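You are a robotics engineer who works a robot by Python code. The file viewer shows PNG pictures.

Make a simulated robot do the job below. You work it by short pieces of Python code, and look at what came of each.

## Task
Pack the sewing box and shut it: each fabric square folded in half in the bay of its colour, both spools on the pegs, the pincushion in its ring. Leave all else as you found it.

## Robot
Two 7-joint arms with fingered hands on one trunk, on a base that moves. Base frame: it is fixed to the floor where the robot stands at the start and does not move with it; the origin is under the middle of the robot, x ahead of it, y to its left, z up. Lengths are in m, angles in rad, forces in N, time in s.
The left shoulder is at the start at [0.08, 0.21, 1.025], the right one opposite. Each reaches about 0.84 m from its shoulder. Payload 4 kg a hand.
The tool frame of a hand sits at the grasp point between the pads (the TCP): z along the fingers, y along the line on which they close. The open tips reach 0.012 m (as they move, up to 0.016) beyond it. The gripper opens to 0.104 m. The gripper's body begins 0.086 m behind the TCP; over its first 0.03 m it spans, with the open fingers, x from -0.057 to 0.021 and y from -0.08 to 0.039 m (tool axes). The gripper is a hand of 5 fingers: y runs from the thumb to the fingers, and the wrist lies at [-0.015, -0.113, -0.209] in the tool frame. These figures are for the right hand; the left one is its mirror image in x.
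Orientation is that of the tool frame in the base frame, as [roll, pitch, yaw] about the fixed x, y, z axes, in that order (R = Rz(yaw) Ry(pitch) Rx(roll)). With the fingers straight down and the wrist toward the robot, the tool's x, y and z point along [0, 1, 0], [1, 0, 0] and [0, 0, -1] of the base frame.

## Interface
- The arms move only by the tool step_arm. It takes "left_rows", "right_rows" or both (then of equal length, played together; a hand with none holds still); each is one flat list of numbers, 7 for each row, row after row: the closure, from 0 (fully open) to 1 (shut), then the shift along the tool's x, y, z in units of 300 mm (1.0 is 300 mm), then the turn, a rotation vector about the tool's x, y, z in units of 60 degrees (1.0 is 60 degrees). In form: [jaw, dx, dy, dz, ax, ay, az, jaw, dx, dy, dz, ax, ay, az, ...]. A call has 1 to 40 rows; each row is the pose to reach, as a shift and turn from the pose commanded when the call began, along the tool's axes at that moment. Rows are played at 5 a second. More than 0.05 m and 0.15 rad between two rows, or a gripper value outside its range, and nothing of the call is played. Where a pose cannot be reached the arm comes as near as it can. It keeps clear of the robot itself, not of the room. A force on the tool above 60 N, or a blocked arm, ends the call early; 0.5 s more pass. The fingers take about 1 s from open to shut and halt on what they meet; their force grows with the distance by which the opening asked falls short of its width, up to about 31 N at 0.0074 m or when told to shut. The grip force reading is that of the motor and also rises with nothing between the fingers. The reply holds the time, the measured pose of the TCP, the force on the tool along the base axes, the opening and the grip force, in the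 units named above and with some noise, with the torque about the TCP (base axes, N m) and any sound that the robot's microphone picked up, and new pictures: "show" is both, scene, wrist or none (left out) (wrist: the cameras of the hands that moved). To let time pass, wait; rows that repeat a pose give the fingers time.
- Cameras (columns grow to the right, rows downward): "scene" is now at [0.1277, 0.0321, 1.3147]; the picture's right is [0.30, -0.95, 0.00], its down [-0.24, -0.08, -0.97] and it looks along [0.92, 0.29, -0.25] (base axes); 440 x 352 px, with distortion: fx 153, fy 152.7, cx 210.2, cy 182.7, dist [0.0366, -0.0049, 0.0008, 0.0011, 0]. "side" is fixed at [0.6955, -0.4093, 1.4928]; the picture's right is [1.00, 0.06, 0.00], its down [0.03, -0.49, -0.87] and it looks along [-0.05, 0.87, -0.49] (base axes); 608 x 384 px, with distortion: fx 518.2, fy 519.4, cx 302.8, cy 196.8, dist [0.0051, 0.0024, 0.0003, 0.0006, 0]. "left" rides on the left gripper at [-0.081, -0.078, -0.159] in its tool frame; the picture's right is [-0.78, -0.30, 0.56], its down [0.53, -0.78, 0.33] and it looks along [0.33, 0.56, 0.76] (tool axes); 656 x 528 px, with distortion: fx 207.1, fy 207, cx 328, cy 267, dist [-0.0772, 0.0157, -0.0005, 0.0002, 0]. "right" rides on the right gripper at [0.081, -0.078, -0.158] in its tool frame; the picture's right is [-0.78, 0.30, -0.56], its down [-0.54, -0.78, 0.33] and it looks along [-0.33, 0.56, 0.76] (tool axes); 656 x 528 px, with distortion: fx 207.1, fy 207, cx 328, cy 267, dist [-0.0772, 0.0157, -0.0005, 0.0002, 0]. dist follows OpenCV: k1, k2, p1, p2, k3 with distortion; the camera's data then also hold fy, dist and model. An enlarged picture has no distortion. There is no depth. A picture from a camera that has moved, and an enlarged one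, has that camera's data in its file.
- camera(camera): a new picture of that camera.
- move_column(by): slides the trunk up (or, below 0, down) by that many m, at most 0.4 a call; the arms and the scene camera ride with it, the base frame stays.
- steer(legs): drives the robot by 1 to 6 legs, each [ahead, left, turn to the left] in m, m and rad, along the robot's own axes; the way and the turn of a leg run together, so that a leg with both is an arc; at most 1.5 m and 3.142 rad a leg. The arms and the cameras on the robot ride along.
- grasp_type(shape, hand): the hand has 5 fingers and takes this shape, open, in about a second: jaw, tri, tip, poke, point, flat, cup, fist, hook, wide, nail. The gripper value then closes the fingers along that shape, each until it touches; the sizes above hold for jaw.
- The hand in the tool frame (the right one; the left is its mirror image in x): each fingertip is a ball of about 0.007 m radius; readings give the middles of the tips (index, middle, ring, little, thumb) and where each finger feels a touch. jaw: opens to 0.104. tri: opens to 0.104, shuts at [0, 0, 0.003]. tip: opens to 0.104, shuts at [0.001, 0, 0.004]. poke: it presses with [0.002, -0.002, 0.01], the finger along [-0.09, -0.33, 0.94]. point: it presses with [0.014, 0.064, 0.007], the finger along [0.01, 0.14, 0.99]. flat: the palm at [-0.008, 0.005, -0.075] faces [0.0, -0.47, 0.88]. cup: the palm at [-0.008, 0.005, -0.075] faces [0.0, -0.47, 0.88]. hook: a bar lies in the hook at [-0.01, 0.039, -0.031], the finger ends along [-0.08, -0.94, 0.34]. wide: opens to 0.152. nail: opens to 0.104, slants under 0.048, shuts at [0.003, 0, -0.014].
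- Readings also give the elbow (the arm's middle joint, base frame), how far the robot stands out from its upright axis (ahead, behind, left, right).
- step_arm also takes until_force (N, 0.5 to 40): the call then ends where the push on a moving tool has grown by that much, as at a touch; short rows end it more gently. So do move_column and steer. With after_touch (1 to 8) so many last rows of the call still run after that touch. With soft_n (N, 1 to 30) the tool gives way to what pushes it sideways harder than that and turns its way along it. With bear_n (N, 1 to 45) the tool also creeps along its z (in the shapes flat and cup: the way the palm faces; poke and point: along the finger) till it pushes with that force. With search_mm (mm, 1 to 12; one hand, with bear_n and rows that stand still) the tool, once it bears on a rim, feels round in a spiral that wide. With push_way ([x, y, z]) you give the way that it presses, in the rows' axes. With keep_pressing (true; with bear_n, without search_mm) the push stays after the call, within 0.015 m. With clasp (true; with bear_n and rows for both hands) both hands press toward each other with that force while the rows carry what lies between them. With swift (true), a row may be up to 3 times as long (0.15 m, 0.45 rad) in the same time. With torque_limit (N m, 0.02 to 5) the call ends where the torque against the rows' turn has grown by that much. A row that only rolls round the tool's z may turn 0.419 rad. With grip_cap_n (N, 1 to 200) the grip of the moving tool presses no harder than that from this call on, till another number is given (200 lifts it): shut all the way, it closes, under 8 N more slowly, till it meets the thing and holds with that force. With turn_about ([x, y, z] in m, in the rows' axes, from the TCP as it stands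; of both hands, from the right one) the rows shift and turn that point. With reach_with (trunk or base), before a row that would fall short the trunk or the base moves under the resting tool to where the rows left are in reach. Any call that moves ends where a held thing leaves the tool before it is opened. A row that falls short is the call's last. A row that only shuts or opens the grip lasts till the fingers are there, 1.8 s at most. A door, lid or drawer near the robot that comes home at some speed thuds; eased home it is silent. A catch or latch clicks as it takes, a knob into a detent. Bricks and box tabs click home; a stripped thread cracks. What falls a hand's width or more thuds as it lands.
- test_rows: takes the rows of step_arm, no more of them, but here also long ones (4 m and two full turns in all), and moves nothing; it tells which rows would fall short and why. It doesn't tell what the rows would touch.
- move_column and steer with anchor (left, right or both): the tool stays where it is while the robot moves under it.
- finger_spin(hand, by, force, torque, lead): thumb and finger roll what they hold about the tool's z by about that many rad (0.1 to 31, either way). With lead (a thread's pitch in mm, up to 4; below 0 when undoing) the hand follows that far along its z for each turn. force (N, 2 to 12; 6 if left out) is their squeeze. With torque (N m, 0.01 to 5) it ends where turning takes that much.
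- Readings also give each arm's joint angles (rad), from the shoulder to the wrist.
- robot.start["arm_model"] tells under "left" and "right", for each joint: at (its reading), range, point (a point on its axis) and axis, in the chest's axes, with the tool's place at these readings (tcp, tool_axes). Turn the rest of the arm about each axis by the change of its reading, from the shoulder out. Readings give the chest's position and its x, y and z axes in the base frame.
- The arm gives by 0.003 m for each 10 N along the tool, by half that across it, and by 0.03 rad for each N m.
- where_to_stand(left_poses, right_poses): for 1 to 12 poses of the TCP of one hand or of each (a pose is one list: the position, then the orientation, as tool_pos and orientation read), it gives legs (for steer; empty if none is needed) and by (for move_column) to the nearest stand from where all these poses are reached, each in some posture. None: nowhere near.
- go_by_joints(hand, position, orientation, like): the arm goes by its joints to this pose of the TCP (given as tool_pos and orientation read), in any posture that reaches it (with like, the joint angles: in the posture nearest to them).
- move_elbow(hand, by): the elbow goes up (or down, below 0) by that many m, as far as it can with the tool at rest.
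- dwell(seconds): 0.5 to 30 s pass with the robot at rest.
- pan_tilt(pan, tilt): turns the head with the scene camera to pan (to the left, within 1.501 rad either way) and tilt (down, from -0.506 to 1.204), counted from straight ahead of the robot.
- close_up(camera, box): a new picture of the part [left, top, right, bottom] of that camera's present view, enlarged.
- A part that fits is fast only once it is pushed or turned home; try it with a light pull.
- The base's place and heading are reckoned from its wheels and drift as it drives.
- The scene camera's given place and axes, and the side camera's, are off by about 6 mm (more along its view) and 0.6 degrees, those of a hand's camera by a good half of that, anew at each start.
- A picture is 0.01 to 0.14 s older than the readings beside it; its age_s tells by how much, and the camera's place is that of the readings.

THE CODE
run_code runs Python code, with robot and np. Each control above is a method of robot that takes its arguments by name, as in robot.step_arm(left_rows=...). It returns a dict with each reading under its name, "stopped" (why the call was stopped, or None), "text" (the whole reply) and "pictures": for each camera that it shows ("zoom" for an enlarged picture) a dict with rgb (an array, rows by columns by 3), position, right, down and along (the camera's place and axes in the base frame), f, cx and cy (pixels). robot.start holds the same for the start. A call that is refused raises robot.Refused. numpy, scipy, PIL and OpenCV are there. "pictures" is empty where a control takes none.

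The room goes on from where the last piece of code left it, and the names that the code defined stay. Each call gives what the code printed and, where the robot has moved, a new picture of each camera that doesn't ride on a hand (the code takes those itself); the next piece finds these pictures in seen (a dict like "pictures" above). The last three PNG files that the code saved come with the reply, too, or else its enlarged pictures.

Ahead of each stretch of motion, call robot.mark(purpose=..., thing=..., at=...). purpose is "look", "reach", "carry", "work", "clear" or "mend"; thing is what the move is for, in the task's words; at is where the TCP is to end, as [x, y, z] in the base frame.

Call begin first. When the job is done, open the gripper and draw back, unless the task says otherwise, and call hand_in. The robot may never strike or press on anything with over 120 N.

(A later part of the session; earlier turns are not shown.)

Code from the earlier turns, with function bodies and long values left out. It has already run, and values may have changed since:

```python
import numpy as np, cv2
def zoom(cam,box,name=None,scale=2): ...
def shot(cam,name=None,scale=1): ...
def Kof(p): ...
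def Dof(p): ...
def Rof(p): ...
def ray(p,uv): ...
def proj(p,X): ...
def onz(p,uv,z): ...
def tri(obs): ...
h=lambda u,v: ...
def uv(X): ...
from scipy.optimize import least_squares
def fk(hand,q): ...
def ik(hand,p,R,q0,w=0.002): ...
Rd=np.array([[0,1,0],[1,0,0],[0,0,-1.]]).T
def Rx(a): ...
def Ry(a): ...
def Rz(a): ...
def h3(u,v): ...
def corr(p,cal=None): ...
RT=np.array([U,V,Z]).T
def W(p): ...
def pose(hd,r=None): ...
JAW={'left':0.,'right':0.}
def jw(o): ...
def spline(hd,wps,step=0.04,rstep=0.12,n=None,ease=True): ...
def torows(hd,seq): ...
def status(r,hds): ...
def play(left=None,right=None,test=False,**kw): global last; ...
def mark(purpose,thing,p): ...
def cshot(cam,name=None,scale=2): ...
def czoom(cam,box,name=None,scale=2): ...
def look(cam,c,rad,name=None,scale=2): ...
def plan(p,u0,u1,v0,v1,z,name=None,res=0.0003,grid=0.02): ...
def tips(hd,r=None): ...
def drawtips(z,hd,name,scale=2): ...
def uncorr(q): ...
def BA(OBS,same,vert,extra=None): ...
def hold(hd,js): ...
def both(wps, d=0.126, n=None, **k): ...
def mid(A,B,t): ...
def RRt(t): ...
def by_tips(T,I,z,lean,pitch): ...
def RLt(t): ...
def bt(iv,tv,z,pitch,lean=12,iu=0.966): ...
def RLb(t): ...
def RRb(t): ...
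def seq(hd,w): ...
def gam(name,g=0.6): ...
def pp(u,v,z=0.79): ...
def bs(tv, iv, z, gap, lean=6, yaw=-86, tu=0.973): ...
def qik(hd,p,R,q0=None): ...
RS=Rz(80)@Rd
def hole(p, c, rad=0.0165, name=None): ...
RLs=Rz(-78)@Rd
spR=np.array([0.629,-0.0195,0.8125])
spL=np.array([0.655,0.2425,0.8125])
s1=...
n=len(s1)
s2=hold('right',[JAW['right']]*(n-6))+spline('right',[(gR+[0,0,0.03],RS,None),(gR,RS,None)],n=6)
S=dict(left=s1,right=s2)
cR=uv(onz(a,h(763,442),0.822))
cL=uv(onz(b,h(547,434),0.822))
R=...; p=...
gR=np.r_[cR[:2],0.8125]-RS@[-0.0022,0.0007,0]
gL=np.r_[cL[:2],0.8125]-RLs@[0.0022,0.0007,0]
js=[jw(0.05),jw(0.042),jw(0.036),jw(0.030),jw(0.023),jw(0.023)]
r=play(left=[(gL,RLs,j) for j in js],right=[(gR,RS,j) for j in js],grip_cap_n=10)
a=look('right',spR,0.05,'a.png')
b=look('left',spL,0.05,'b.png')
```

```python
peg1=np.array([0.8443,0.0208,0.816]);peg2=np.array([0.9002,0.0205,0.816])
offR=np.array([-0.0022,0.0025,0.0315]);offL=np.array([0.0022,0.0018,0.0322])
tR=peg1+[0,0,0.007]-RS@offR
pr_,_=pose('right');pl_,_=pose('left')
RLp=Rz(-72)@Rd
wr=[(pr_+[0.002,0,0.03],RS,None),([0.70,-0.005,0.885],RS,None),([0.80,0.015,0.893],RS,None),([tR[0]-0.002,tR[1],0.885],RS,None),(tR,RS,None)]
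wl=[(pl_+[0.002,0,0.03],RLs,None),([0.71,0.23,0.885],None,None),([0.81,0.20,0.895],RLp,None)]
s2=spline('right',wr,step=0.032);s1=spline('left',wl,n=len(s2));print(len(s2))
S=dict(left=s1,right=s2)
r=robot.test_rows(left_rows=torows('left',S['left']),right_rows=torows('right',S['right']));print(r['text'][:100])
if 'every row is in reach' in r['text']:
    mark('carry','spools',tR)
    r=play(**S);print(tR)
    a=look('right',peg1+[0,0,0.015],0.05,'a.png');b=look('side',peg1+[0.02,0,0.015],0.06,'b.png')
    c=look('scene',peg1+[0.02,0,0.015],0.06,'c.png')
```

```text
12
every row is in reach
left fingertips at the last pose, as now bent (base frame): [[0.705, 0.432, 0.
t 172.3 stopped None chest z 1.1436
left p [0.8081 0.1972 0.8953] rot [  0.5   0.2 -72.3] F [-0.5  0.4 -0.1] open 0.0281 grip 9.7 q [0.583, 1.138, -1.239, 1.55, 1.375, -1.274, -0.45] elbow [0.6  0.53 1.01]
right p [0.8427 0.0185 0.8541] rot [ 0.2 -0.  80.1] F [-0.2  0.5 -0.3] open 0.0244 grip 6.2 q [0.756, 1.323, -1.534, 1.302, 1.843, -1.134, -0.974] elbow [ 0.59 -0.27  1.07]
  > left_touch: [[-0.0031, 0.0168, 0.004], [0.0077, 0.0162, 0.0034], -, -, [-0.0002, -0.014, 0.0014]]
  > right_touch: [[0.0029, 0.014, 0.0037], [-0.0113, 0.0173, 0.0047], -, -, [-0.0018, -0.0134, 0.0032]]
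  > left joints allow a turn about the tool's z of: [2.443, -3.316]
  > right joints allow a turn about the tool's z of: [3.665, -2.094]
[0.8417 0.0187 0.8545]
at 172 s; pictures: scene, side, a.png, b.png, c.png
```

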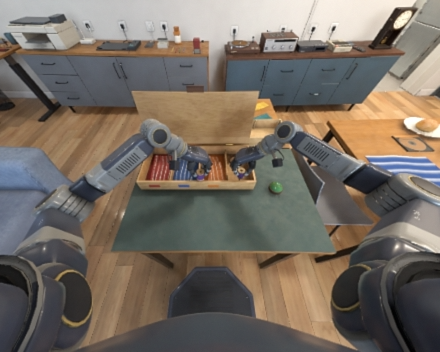

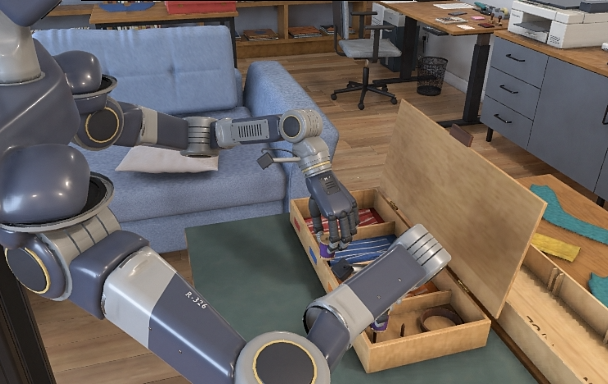

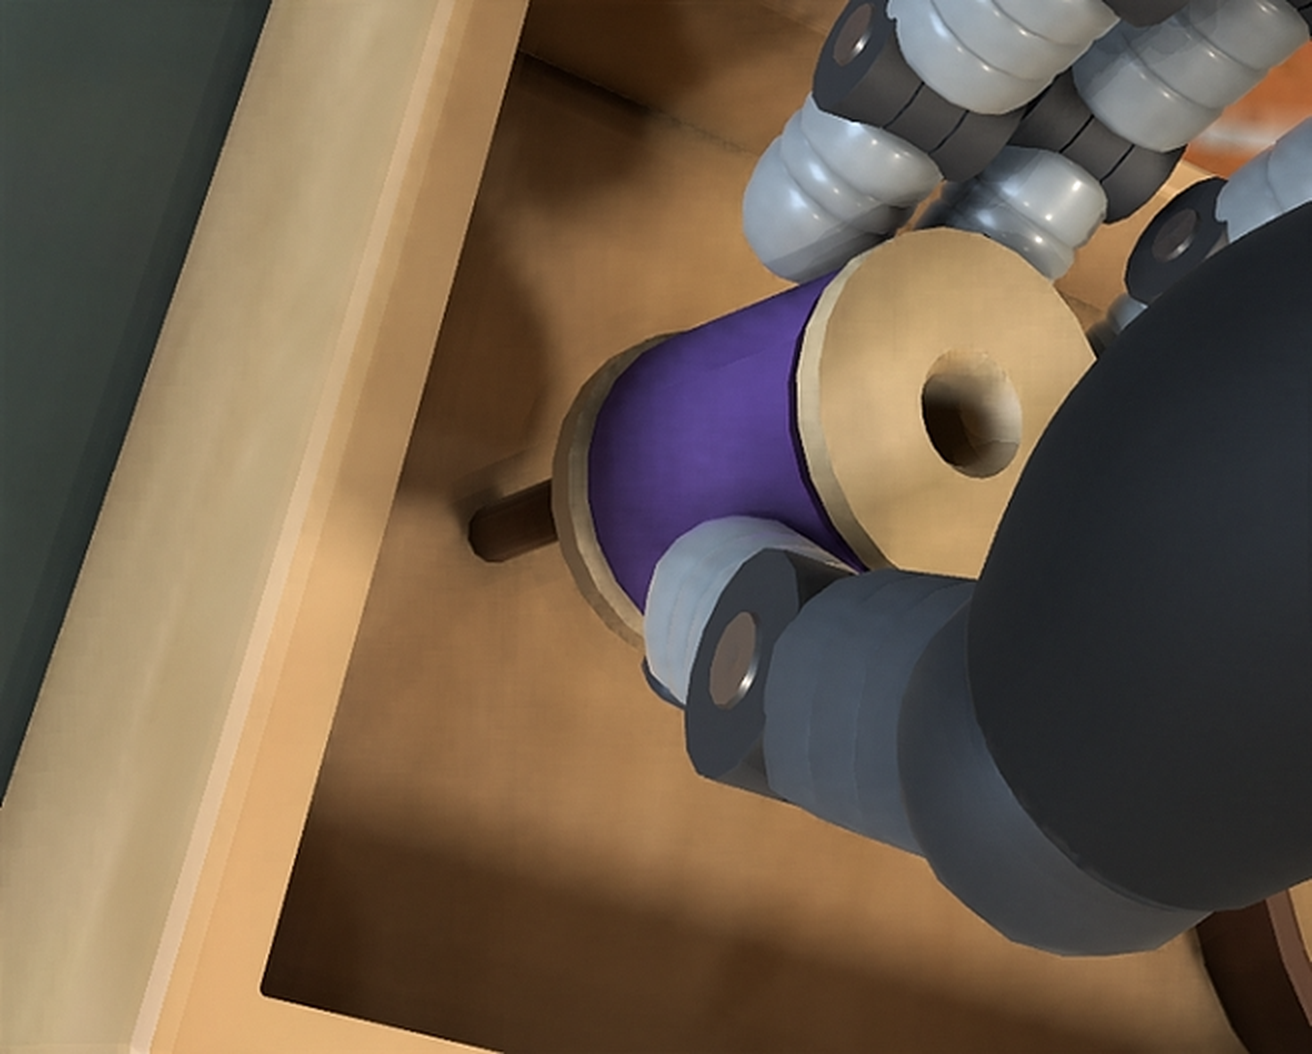

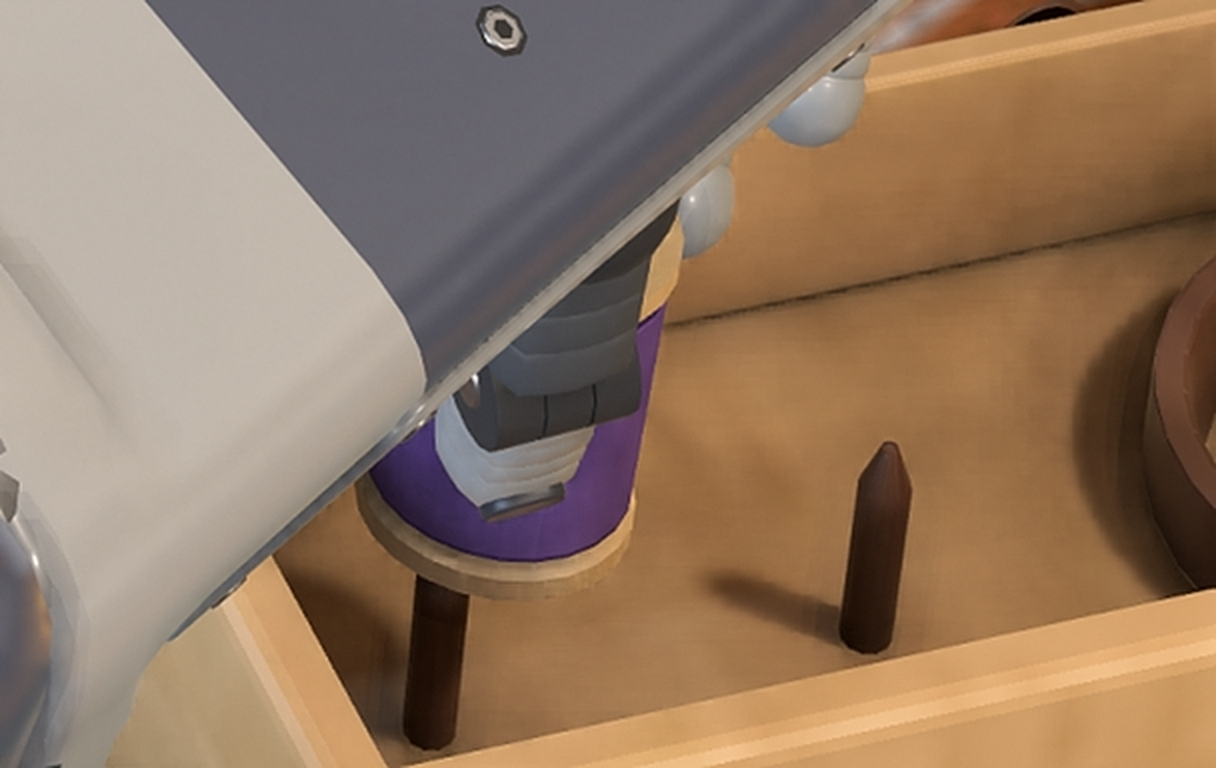

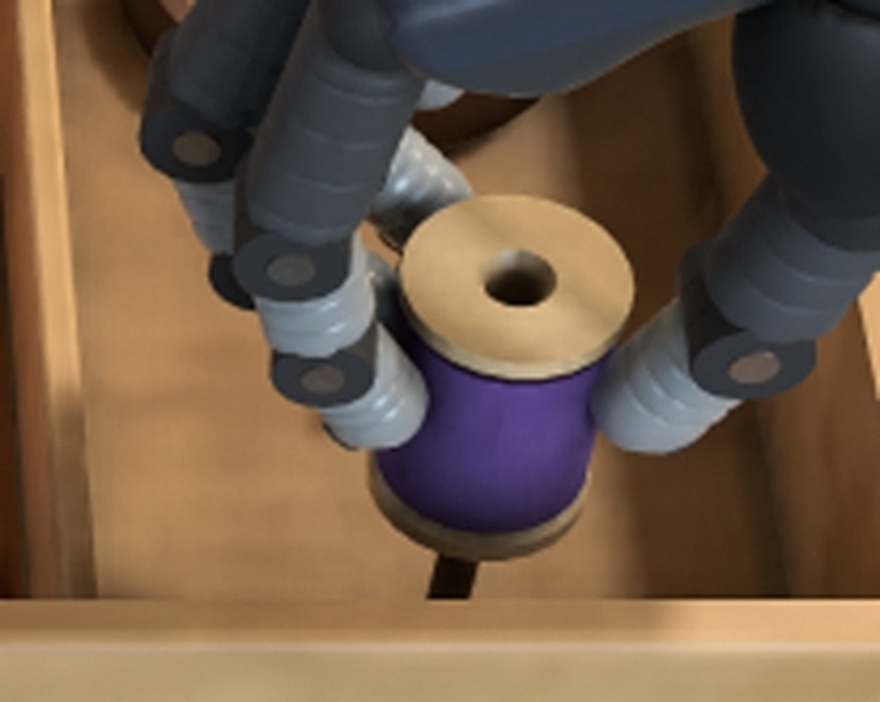

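```python
def rimfit(obs,top,r=0.016,L=0.041):
    # obs: [(pic,[px...])] on the lower rim; returns bottom centre (table frame)
    def f(x):
        ax=(top-x);l=np.linalg.norm(ax);ax=ax/l;out=[(l-L)*0.5]
        for p,pts in obs:
            for q in pts:
                o,d=ray(p,h(*q));o=uv(o);d=RT.T@d;X=o+d*((x-o)@ax)/(d@ax);out.append(np.linalg.norm(X-x)-r)
        return np.array(out)*1000
    s=least_squares(f,top-[0,0,L],x_scale=1e-3);return s.x,np.abs(s.fun).max().round(2)
T,e=tri([(a,h(972,413)),(c,h(520,278))]);T=uv(T);print('top',T,e)
oa=(a,[(553,480),(565,410),(600,362),(565,560),(600,615),(638,645)]);ob=(b,[(400,565),(460,593),(520,600),(580,588),(620,555)]);oc=(c,[(400,535),(440,555),(490,562),(540,550),(580,515)])
for o in ([oa],[ob],[oc],[oa,ob,oc]):print(rimfit(o,T))
print('peg1 base',uv(onz(a,h(497,531),0.786)),uv(onz(b,h(429,730),0.786)))
print('peg2 base/tip',uv(onz(b,h(866,636),0.786)),uv(onz(b,h(890,445),0.816)))
print(tips('right').round(4))
```

```text
top [0.8486 0.0202 0.8663] [0.4, 0.4]
(array([0.8467, 0.0205, 0.8253]), np.float64(0.21))
(array([0.847 , 0.0154, 0.8249]), np.float64(0.45))
(array([0.8461, 0.0207, 0.8254]), np.float64(0.18))
(array([0.8488, 0.0202, 0.8223]), np.float64(1.52))
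peg1 base [0.8435 0.0226 0.786 ] [0.8444 0.0209 0.786 ]
peg2 base/tip [0.9002 0.0204 0.786 ] [0.9003 0.0207 0.816 ]
[[0.8397 0.0379 0.8502]
 [0.8573 0.0385 0.8506]
 [0.8725 0.0273 0.8523]
 [0.8877 0.0283 0.8651]
 [0.8396 0.0012 0.851 ]]
at 172 s; pictures: none, as the robot has not moved
```

```python
p,R=pose('right');q=p+[-0.0039,0.001,0]
seq_=[(q+[0,0,-d],RS,JAW['right']) for d in (0.001,0.005,0.010,0.015,0.020,0.025,0.030,0.034,0.037,0.0395)]
mark('carry','spool',seq_[-1][0])
r=play(right=seq_,until_force=3.5)
a=look('right',peg1+[0,0,-0.005],0.05,'a.png');b=look('side',peg1+[0.02,0,0.0],0.06,'b.png')
c=look('scene',peg1+[0.02,0,0.0],0.06,'c.png')
```

```text
t 175.0 stopped stopped in row 10 (right hand): the force on the tool changed by as much as was asked; the commanded pose now lies on the row's line, as far along as the tool got chest z 1.1435
right p [0.8369 0.0207 0.8182] rot [-0.1 -0.1 79.8] F [-1.2  0.2  1.2] open 0.0245 grip 5.4 q [0.764, 1.257, -1.581, 1.295, 1.803, -1.073, -1.005] elbow [ 0.58 -0.27  1.05]
  > left_touch: [[-0.0038, 0.0164, 0.0032], [0.0084, 0.016, 0.0039], -, -, [0.0018, -0.0151, 0.0032]]
  > right_touch: [[0.0027, 0.0133, 0.0038], [-0.0108, 0.0172, 0.0037], -, -, [-0.0012, -0.0143, 0.0031]]
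  > right joints allow a turn about the tool's z of: [3.665, -2.094]
  > stopped in row 10 (right hand): the force on the tool changed by as much as was asked; the commanded pose now lies on the row's line, as far along as the tool got
at 175 s; pictures: scene, side, a.png, b.png, c.png
```

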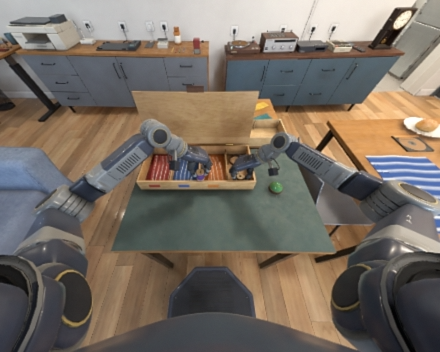

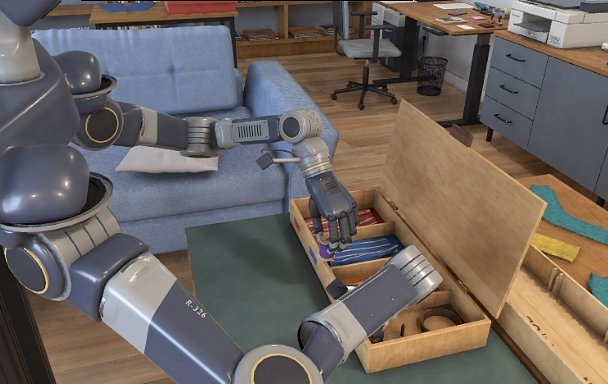

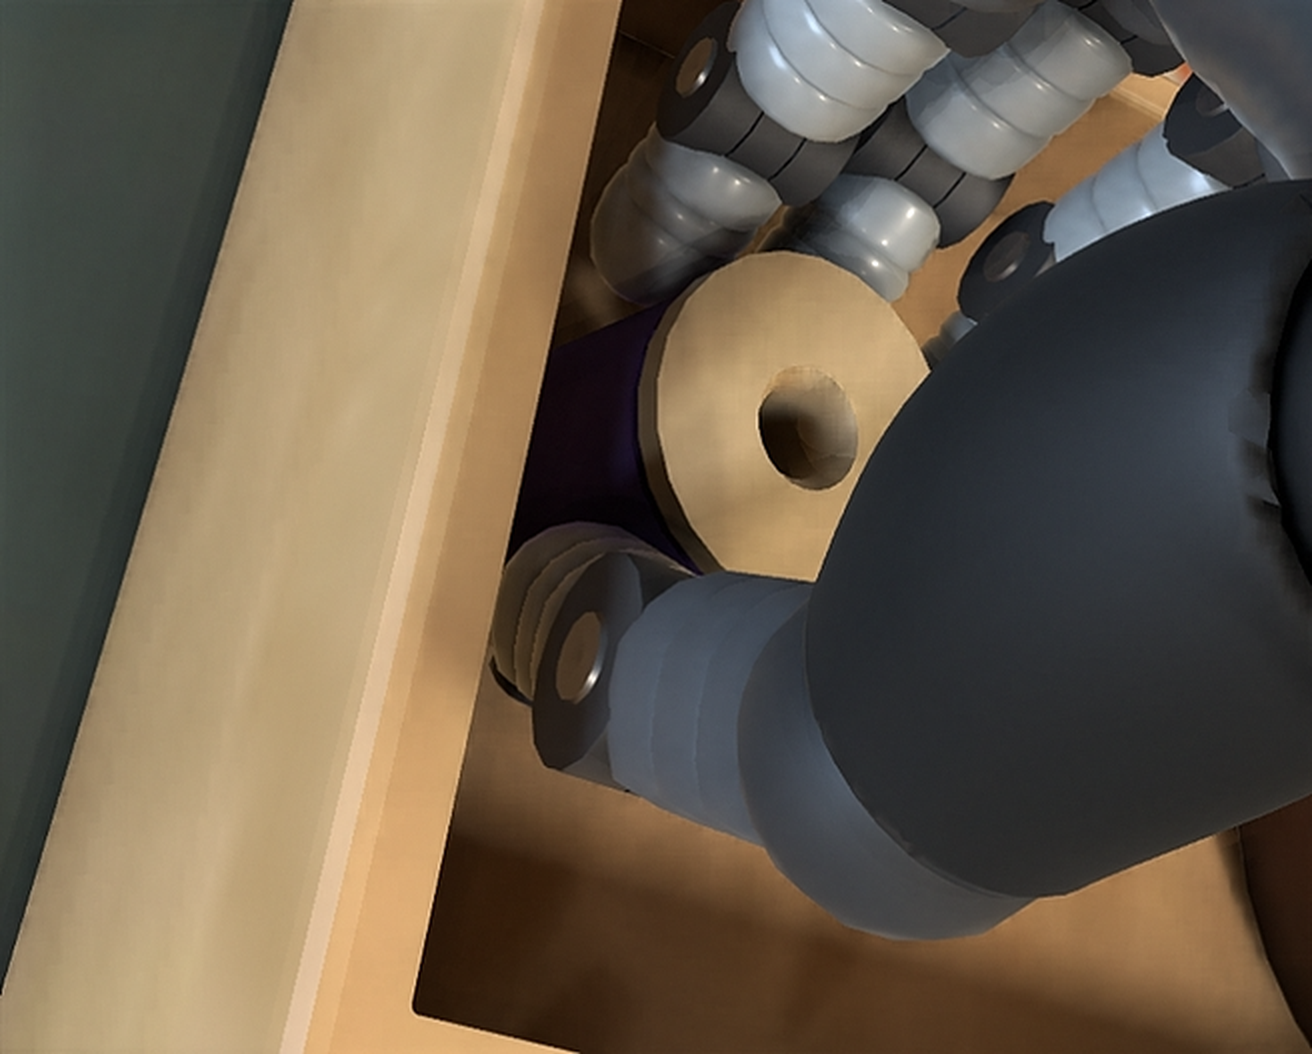

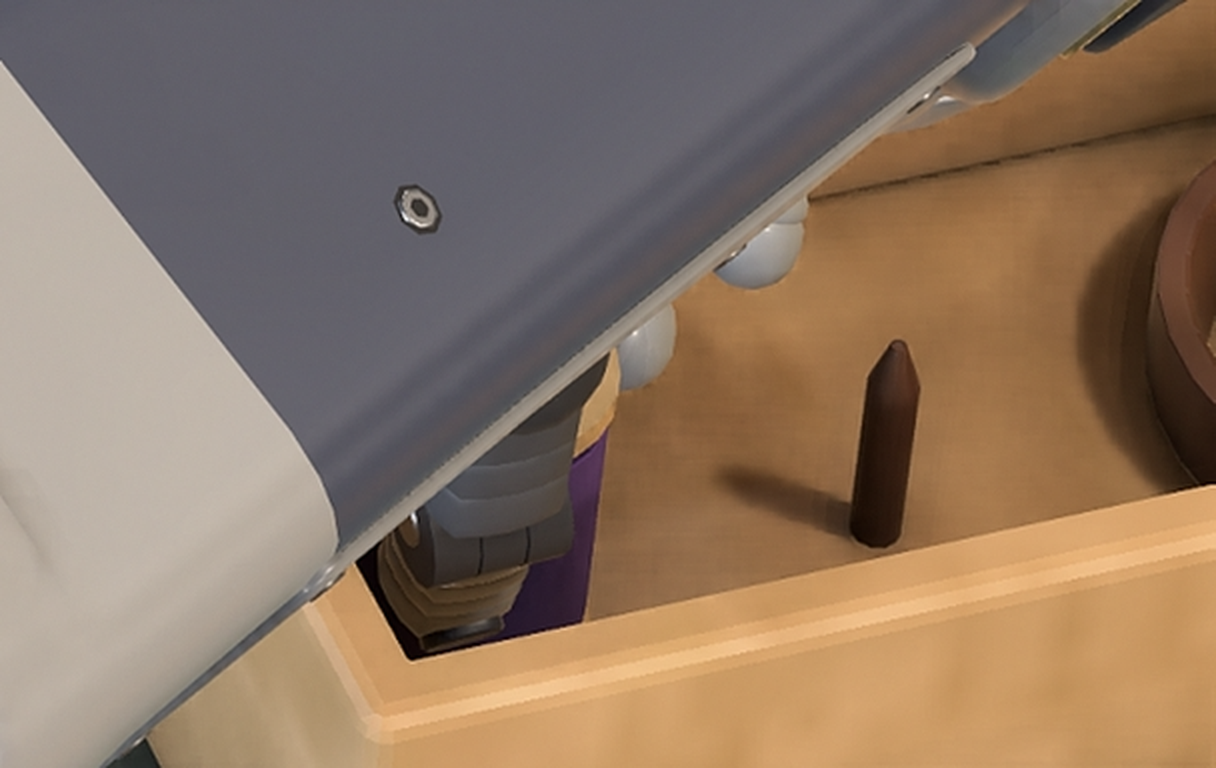

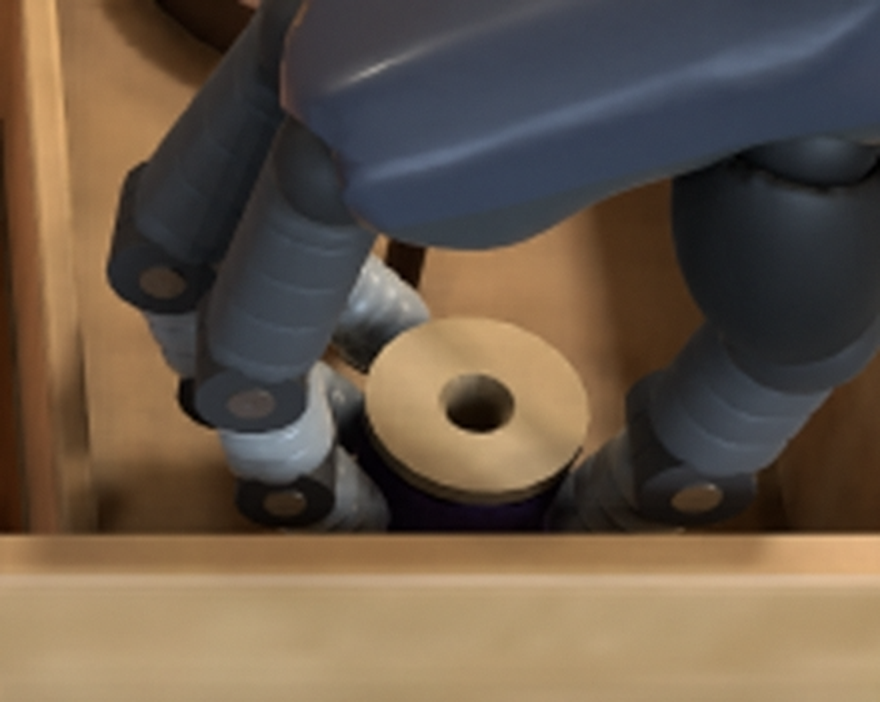

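```python
T,e=tri([(a,h(808,428)),(c,h(477,403))]);print('spool top',uv(T),e)
pc=np.array([0.807,-0.137,0.80])
s1=look('scene',pc,0.05,'a.png');s2=look('side',pc,0.055,'b.png');s3=look('side',[0.978,0.02,0.80],0.06,'c.png')
```

```text
spool top [0.8437 0.0205 0.8289] [0.8, 0.8]
at 175 s; pictures: a.png, b.png, c.png
```

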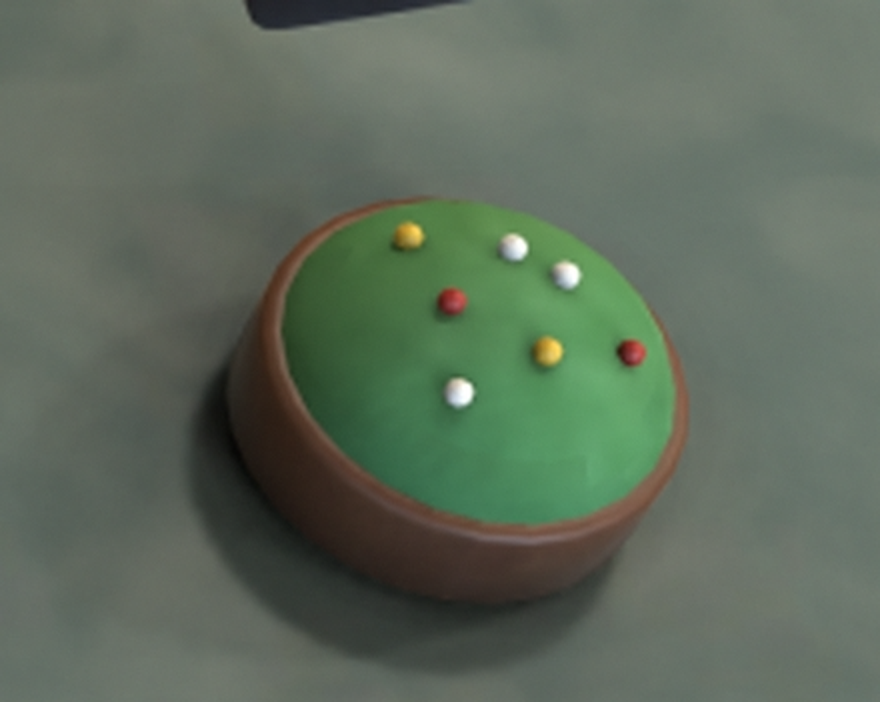

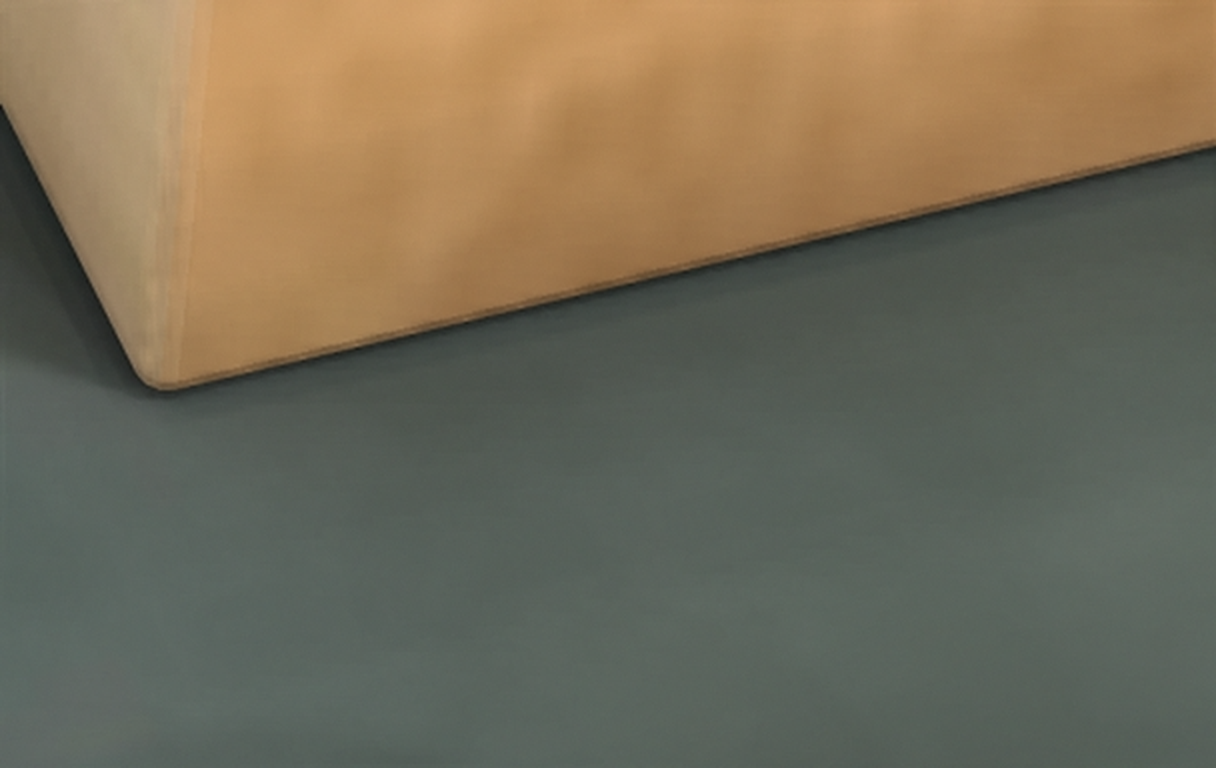

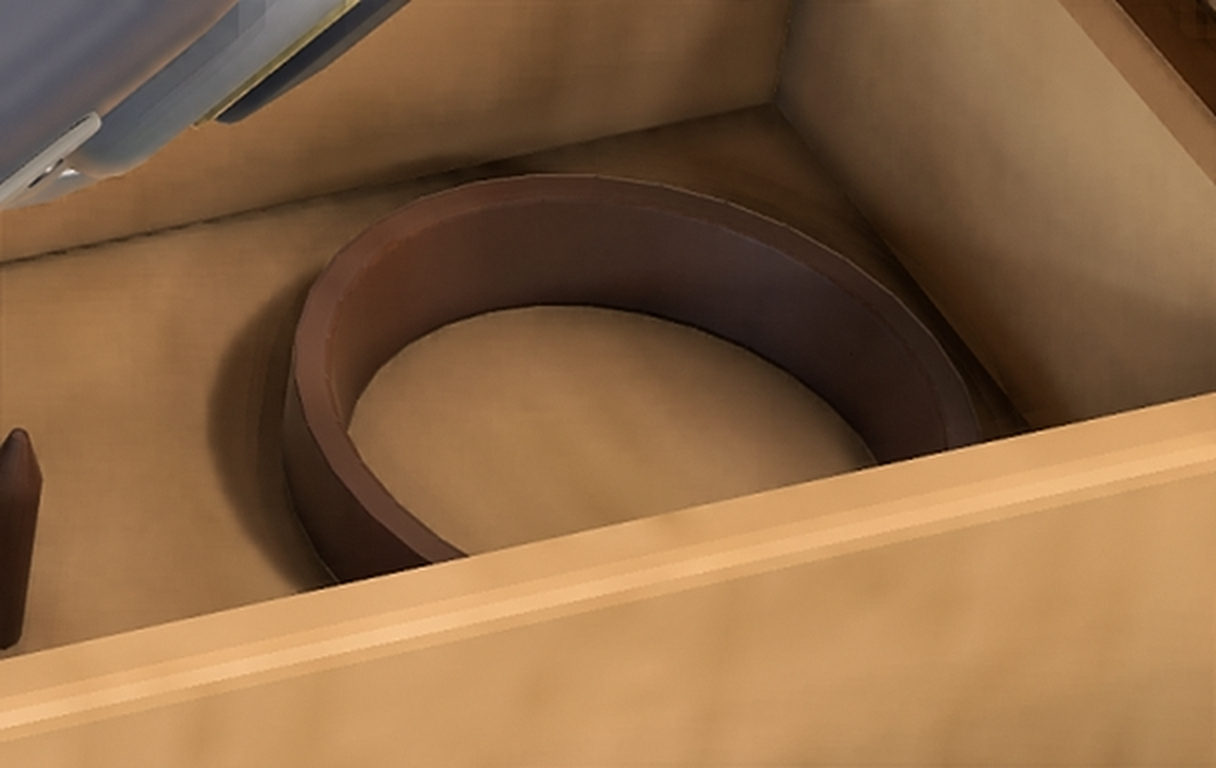

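```python
def circ(p,pts,z):
    X=np.array([uv(onz(p,h(*q),z))[:2] for q in pts]);A=np.c_[2*X,np.ones(len(X))];s=np.linalg.lstsq(A,(X**2).sum(1),rcond=None)[0]
    r=np.sqrt(s[2]+s[:2]@s[:2]);return s[:2].round(4),round(r,4),round(float(np.abs(np.linalg.norm(X-s[:2],axis=1)-r).max()),4)
print('base bottom',circ(s1,[(228,405),(250,470),(320,545),(400,588),(480,602),(560,586),(620,548)],0.781))
for z in (0.799,0.801,0.803,0.805):print('base top',z,circ(s1,[(265,310),(300,240),(380,203),(688,410),(660,490),(600,530),(510,541),(400,512),(320,445),(275,375)],z))
print('ring inner floor',circ(s3,[(352,420),(400,350),(480,312),(570,304),(700,328),(800,380),(865,450)],0.786))
for z in (0.798,0.80,0.802,0.804):print('ring top outer',z,circ(s3,[(295,350),(330,260),(430,190),(550,174),(700,195),(850,262),(940,345),(982,435),(330,470),(400,545)],z))
for yaw in (0,20,40,60,80):
  for lean in (0,-10,-20):
    R=Ry(lean)@Rz(yaw)@Rd
    q,e,el=qik('right',[0.976,0.02,0.815],R);q2,e2,el2=qik('right',[0.807,-0.137,0.80],Rz(yaw)@Rd);print(yaw,lean,q.round(2),round(e,4),'|',q2.round(2),round(e2,4),el2.round(2))
```

```text
base bottom (array([ 0.8069, -0.1411]), np.float64(0.0298), 0.0003)
base top 0.799 (array([ 0.8057, -0.1405]), np.float64(0.0295), 0.0007)
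base top 0.801 (array([ 0.8044, -0.1394]), np.float64(0.0294), 0.0007)
base top 0.803 (array([ 0.803 , -0.1384]), np.float64(0.0293), 0.0007)
base top 0.805 (array([ 0.8017, -0.1374]), np.float64(0.0292), 0.0007)
ring inner floor (array([0.9804, 0.0211]), np.float64(0.0309), 0.0002)
ring top outer 0.798 (array([0.9811, 0.0219]), np.float64(0.0392), 0.0006)
ring top outer 0.8 (array([0.9798, 0.0201]), np.float64(0.039), 0.0006)
ring top outer 0.802 (array([0.9784, 0.0183]), np.float64(0.0389), 0.0006)
ring top outer 0.804 (array([0.9771, 0.0164]), np.float64(0.0388), 0.0006)
0 0 [ 0.44  1.2  -1.44  1.11  0.73 -1.03  0.8 ] 0.0001 | [ 1.31  0.74 -1.44  1.8   0.55 -1.21  0.33] 0.0001 [ 0.43 -0.26  0.92]
0 -10 [ 0.49  0.97 -1.26  1.26  0.35 -1.01  0.8 ] 0.0001 | [ 1.31  0.74 -1.44  1.8   0.55 -1.21  0.33] 0.0001 [ 0.43 -0.26  0.92]
0 -20 [ 0.5   0.75 -1.11  1.35  0.03 -0.9   0.77] 0.0001 | [ 1.31  0.74 -1.44  1.8   0.55 -1.21  0.33] 0.0001 [ 0.43 -0.26  0.92]
20 0 [ 0.5   1.26 -1.52  1.07  1.09 -0.84  0.31] 0.0001 | [ 1.35  0.98 -1.57  1.71  0.99 -1.   -0.01] 0.0001 [ 0.43 -0.31  0.98]
20 -10 [ 0.57  1.02 -1.31  1.22  0.69 -0.83  0.31] 0.0001 | [ 1.35  0.98 -1.57  1.71  0.99 -1.   -0.01] 0.0001 [ 0.43 -0.31  0.98]
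20 -20 [ 0.58  0.78 -1.12  1.32  0.39 -0.76  0.22] 0.0001 | [ 1.35  0.98 -1.57  1.71  0.99 -1.   -0.01] 0.0001 [ 0.43 -0.31  0.98]
40 0 [ 0.49  1.33 -1.61  0.92  1.61 -0.78 -0.34] 0.0 | [ 1.29  1.22 -1.71  1.57  1.51 -0.85 -0.5 ] 0.0 [ 0.45 -0.34  1.04]
40 -10 [ 0.6   1.22 -1.54  1.11  1.3  -0.66 -0.24] 0.0001 | [ 1.29  1.22 -1.71  1.57  1.51 -0.85 -0.5 ] 0.0 [ 0.45 -0.34  1.04]
40 -20 [ 0.67  1.   -1.36  1.23  0.95 -0.62 -0.25] 0.0001 | [ 1.29  1.22 -1.71  1.57  1.51 -0.85 -0.5 ] 0.0 [ 0.45 -0.34  1.04]
60 0 [ 0.4   1.31 -1.49  0.68  1.86 -0.99 -0.96] 0.0 | [ 1.21  1.22 -1.65  1.39  1.77 -1.04 -1.  ] 0.0 [ 0.48 -0.33  1.04]
60 -10 [ 0.54  1.26 -1.52  0.92  1.75 -0.79 -0.91] 0.0 | [ 1.21  1.22 -1.65  1.39  1.77 -1.04 -1.  ] 0.0 [ 0.48 -0.33  1.04]
60 -20 [ 0.64  1.2  -1.55  1.09  1.6  -0.61 -0.89] 0.0 | [ 1.21  1.22 -1.65  1.39  1.77 -1.04 -1.  ] 0.0 [ 0.48 -0.33  1.04]
80 0 [ 0.19  1.34 -1.39  0.24  1.99 -1.29 -1.49] 0.0002 | [ 1.08  1.22 -1.57  1.21  1.88 -1.28 -1.38] 0.0 [ 0.51 -0.32  1.04]
80 -10 [ 0.4   1.29 -1.42  0.64  1.91 -1.07 -1.41] 0.0001 | [ 1.08  1.22 -1.57  1.21  1.88 -1.28 -1.38] 0.0 [ 0.51 -0.32  1.04]
80 -20 [ 0.53  1.23 -1.45  0.89  1.81 -0.88 -1.4 ] 0.0 | [ 1.08  1.22 -1.57  1.21  1.88 -1.28 -1.38] 0.0 [ 0.51 -0.32  1.04]
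at 175 s; pictures: none, as the robot has not moved
```

```python
p,R=pose('left');cs=p+R@[0.002,0.002,0.01]
a=look('left',cs,0.035,'a.png');b=look('side',cs,0.035,'b.png');c=look('scene',cs,0.04,'c.png')
```

```text
at 175 s; pictures: a.png, b.png, c.png
```

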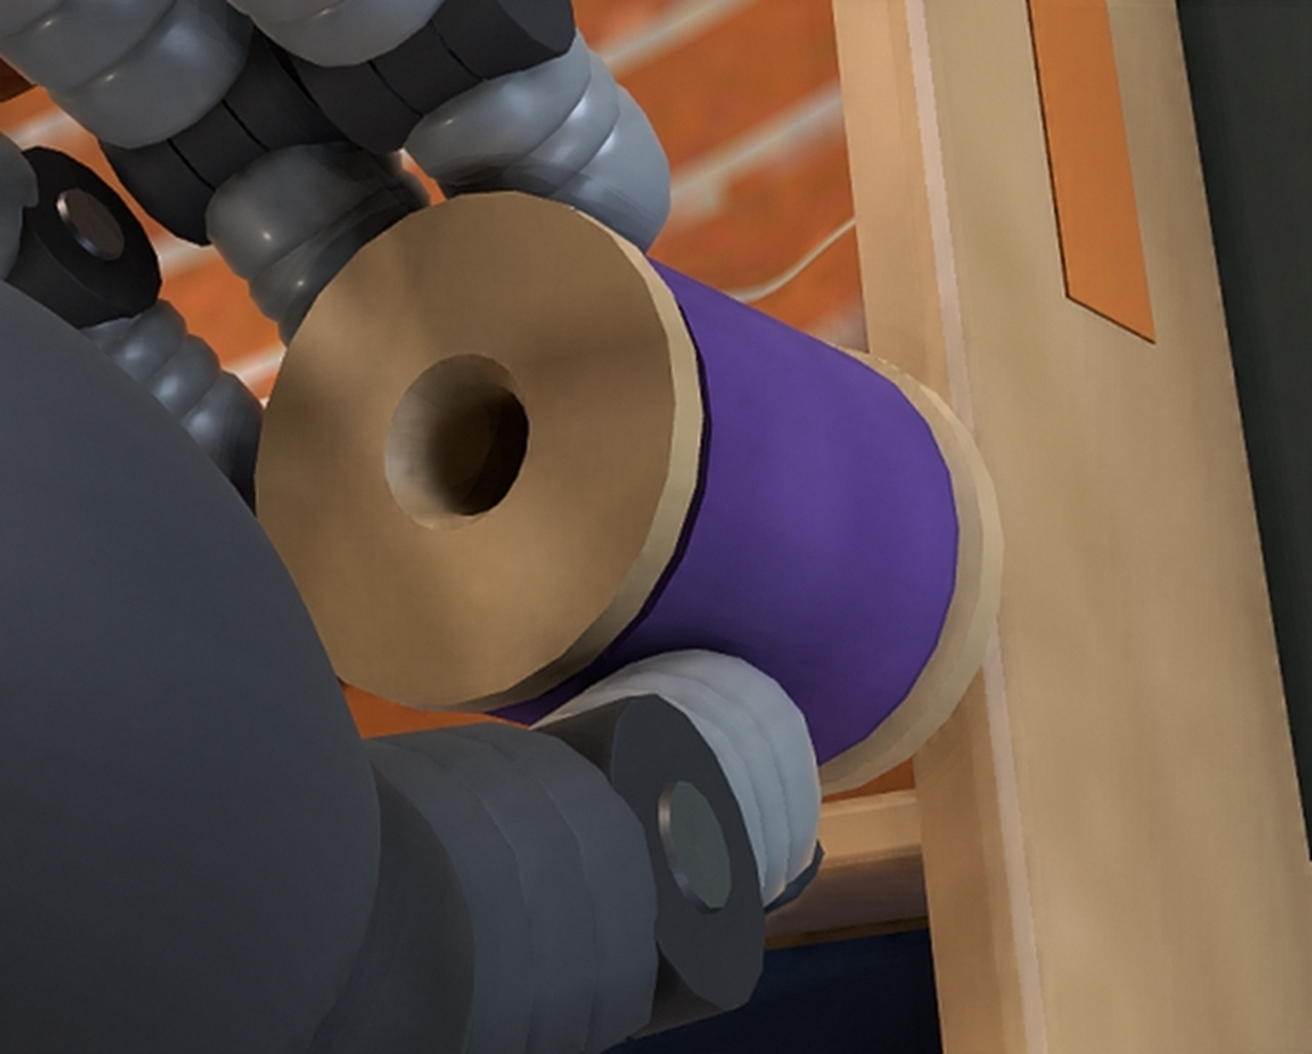

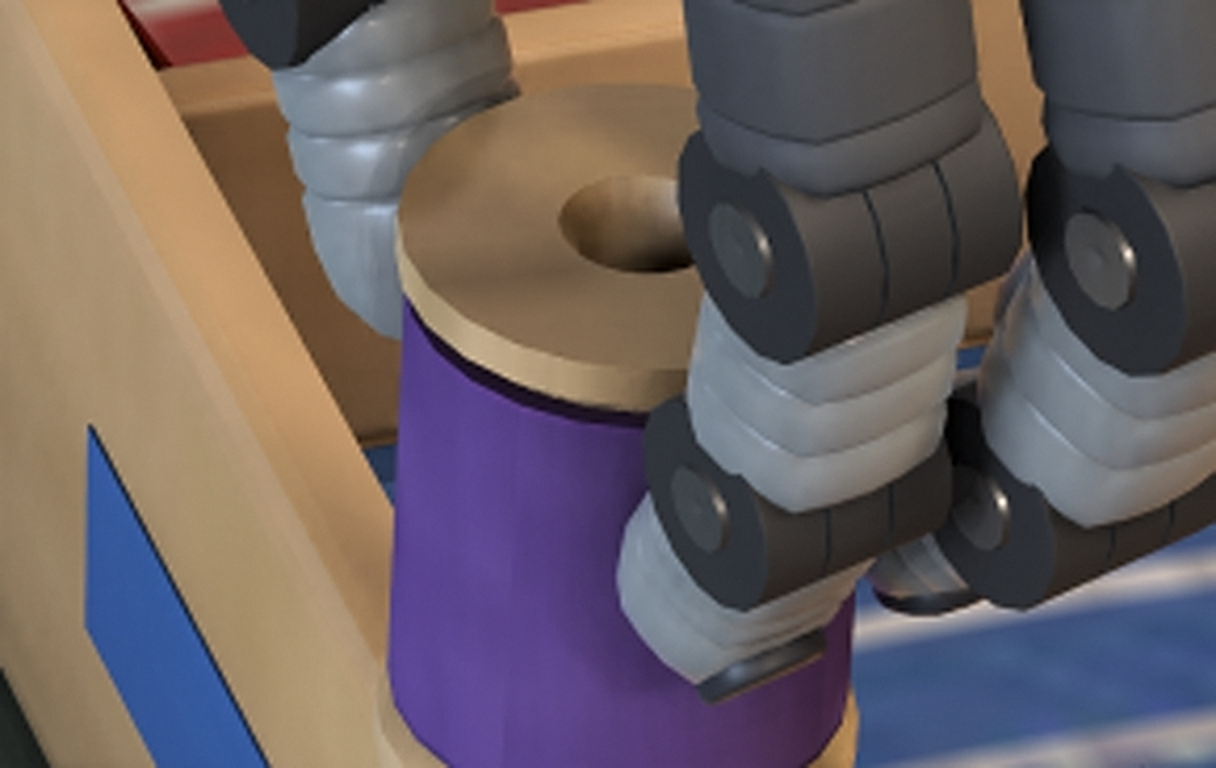

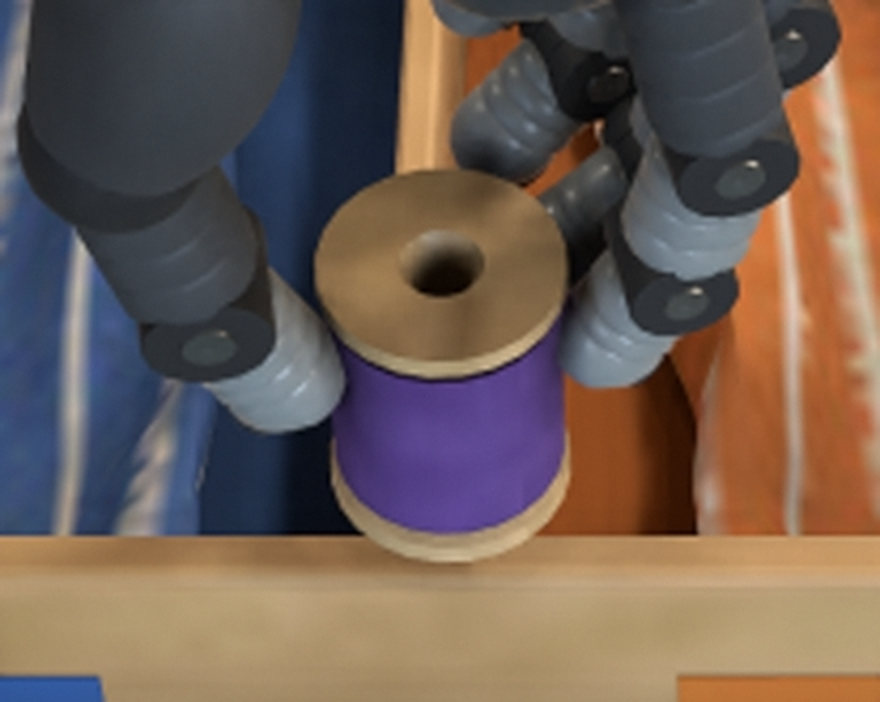

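```python
T,e=tri([(a,h(457,442)),(b,h(643,223)),(c,h(442,264))]);T=uv(T);print('top',T,e)
oa=(a,[(870,355),(940,396),(985,470),(1003,550),(985,655),(930,742),(860,787)]);oc=(c,[(337,495),(380,545),(450,563),(520,545),(565,490)])
for o in ([oa],[oc],[oa,oc]):B,e=rimfit(o,T,L=0.0425);print(B,e)
B=rimfit([oa],T,L=0.0425)[0]
p,R=pose('left');offL=(B-p)@R;print(offL.round(4),((T-p)@R).round(4))
tL=peg2+[0,0,0.007]-RLp@offL
RP=Rz(55)@Rd@Ry(-7)
print('tool x z-comp',(RP@[1,0,0]).round(3))
pcC=np.array([0.8065,-0.141,0.7945]);gP=pcC-RP@[0,0.001,0.003];print(gP)
pr_,_=pose('right')
s2=[(pr_,RS,jw(0.034)),(pr_+[0.0005,0,0.001],RS,jw(0.043)),(pr_+[0.001,0,0.008],RS,jw(0.045)),(pr_+[0.001,0,0.025],RS,jw(0.045))]
def spl_from(hd,start,wps,**k):
    global pose
    old=pose;oj=JAW[hd];pose=lambda h_,r=None:(np.array(start[0]),start[1]);JAW[hd]=start[2]
    try:return spline(hd,wps,**k)
    finally:pose=old;JAW[hd]=oj
s2+=spl_from('right',s2[-1],[([0.836,0.012,0.872],None,None),([0.822,-0.06,0.885],mid(RS,RP,0.5),jw(0.07)),(gP+[0,0.004,0.068],RP,jw(0.10))],n=9)
s1=hold('left',[JAW['left']]*4)+spline('left',[([0.85,0.13,0.892],RLp,None),([tL[0]-0.003,tL[1]+0.008,0.882],RLp,None),(tL,RLp,None)],n=10)
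S=dict(left=s1,right=s2)
print([round(float(np.linalg.norm(l[0]-r_[0])),3) for l,r_ in zip(s1,s2)])
r=robot.test_rows(left_rows=torows('left',s1),right_rows=torows('right',s2+s2[-1:]));print(r['text'][:100])
```

```text
top [0.8102 0.196  0.9043] [0.2, 0.3, 0.0]
[0.8103 0.1968 0.8618] 0.18
[0.8103 0.1973 0.8617] 0.23
[0.8101 0.197  0.8621] 0.43
[0.0022 0.0013 0.0334] [ 0.0023  0.0018 -0.0091]
tool x z-comp [-0.813  0.569 -0.122]
[ 0.8056 -0.1416  0.7975]
[0.195, 0.194, 0.192, 0.186, 0.174, 0.158, 0.157, 0.164, 0.167, 0.17, 0.176, 0.182, 0.185]
every row is in reach
left fingertips at the last pose, as now bent (base frame): [[0.849, 0.296, 0.
at 175 s; pictures: scene, side
```

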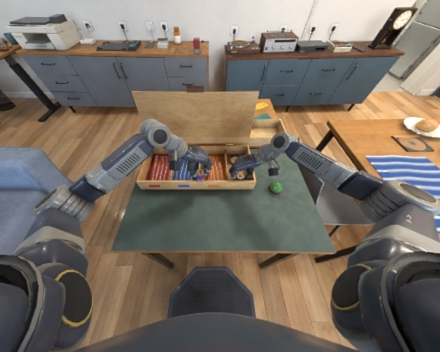

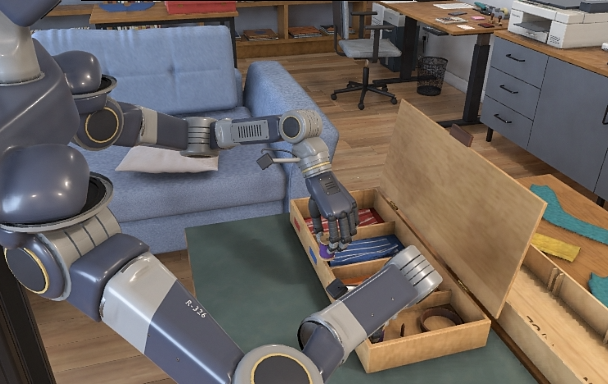

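```python
mark('carry','second spool',tL)
r=play(**S);print(tL)
a=look('left',peg2+[0,0,0.015],0.05,'a.png');b=look('side',peg2+[-0.02,0,0.015],0.06,'b.png')
c=look('scene',peg2+[-0.02,0,0.015],0.06,'c.png')
```

```text
t 178.9 stopped None chest z 1.1413
left p [0.899  0.0202 0.8571] rot [ -0.2   0.1 -72. ] F [ 0.1 -0.6 -0.4] open 0.0238 grip 4.2 q [-0.099, 1.262, -1.145, 0.754, 1.382, -1.052, -0.569] elbow [0.67 0.35 1.04]
right p [ 0.8076 -0.1382  0.8658] rot [-7.2  0.1 55.2] F [ 0.5  0.7 -0.3] open 0.0961 grip 0.0 q [1.292, 1.349, -1.6, 1.627, 1.67, -0.974, -0.761] elbow [ 0.45 -0.34  1.08]
  > left_touch: [[-0.0041, 0.0163, 0.0039], [0.0083, 0.0155, 0.0045], -, -, [0.0002, -0.015, 0.0031]]
  > left joints allow a turn about the tool's z of: [0.524, -2.094]
  > right joints allow a turn about the tool's z of: [3.142, -2.618]
[0.8977 0.021  0.8564]
at 179 s; pictures: scene, side, a.png, b.png, c.png
```

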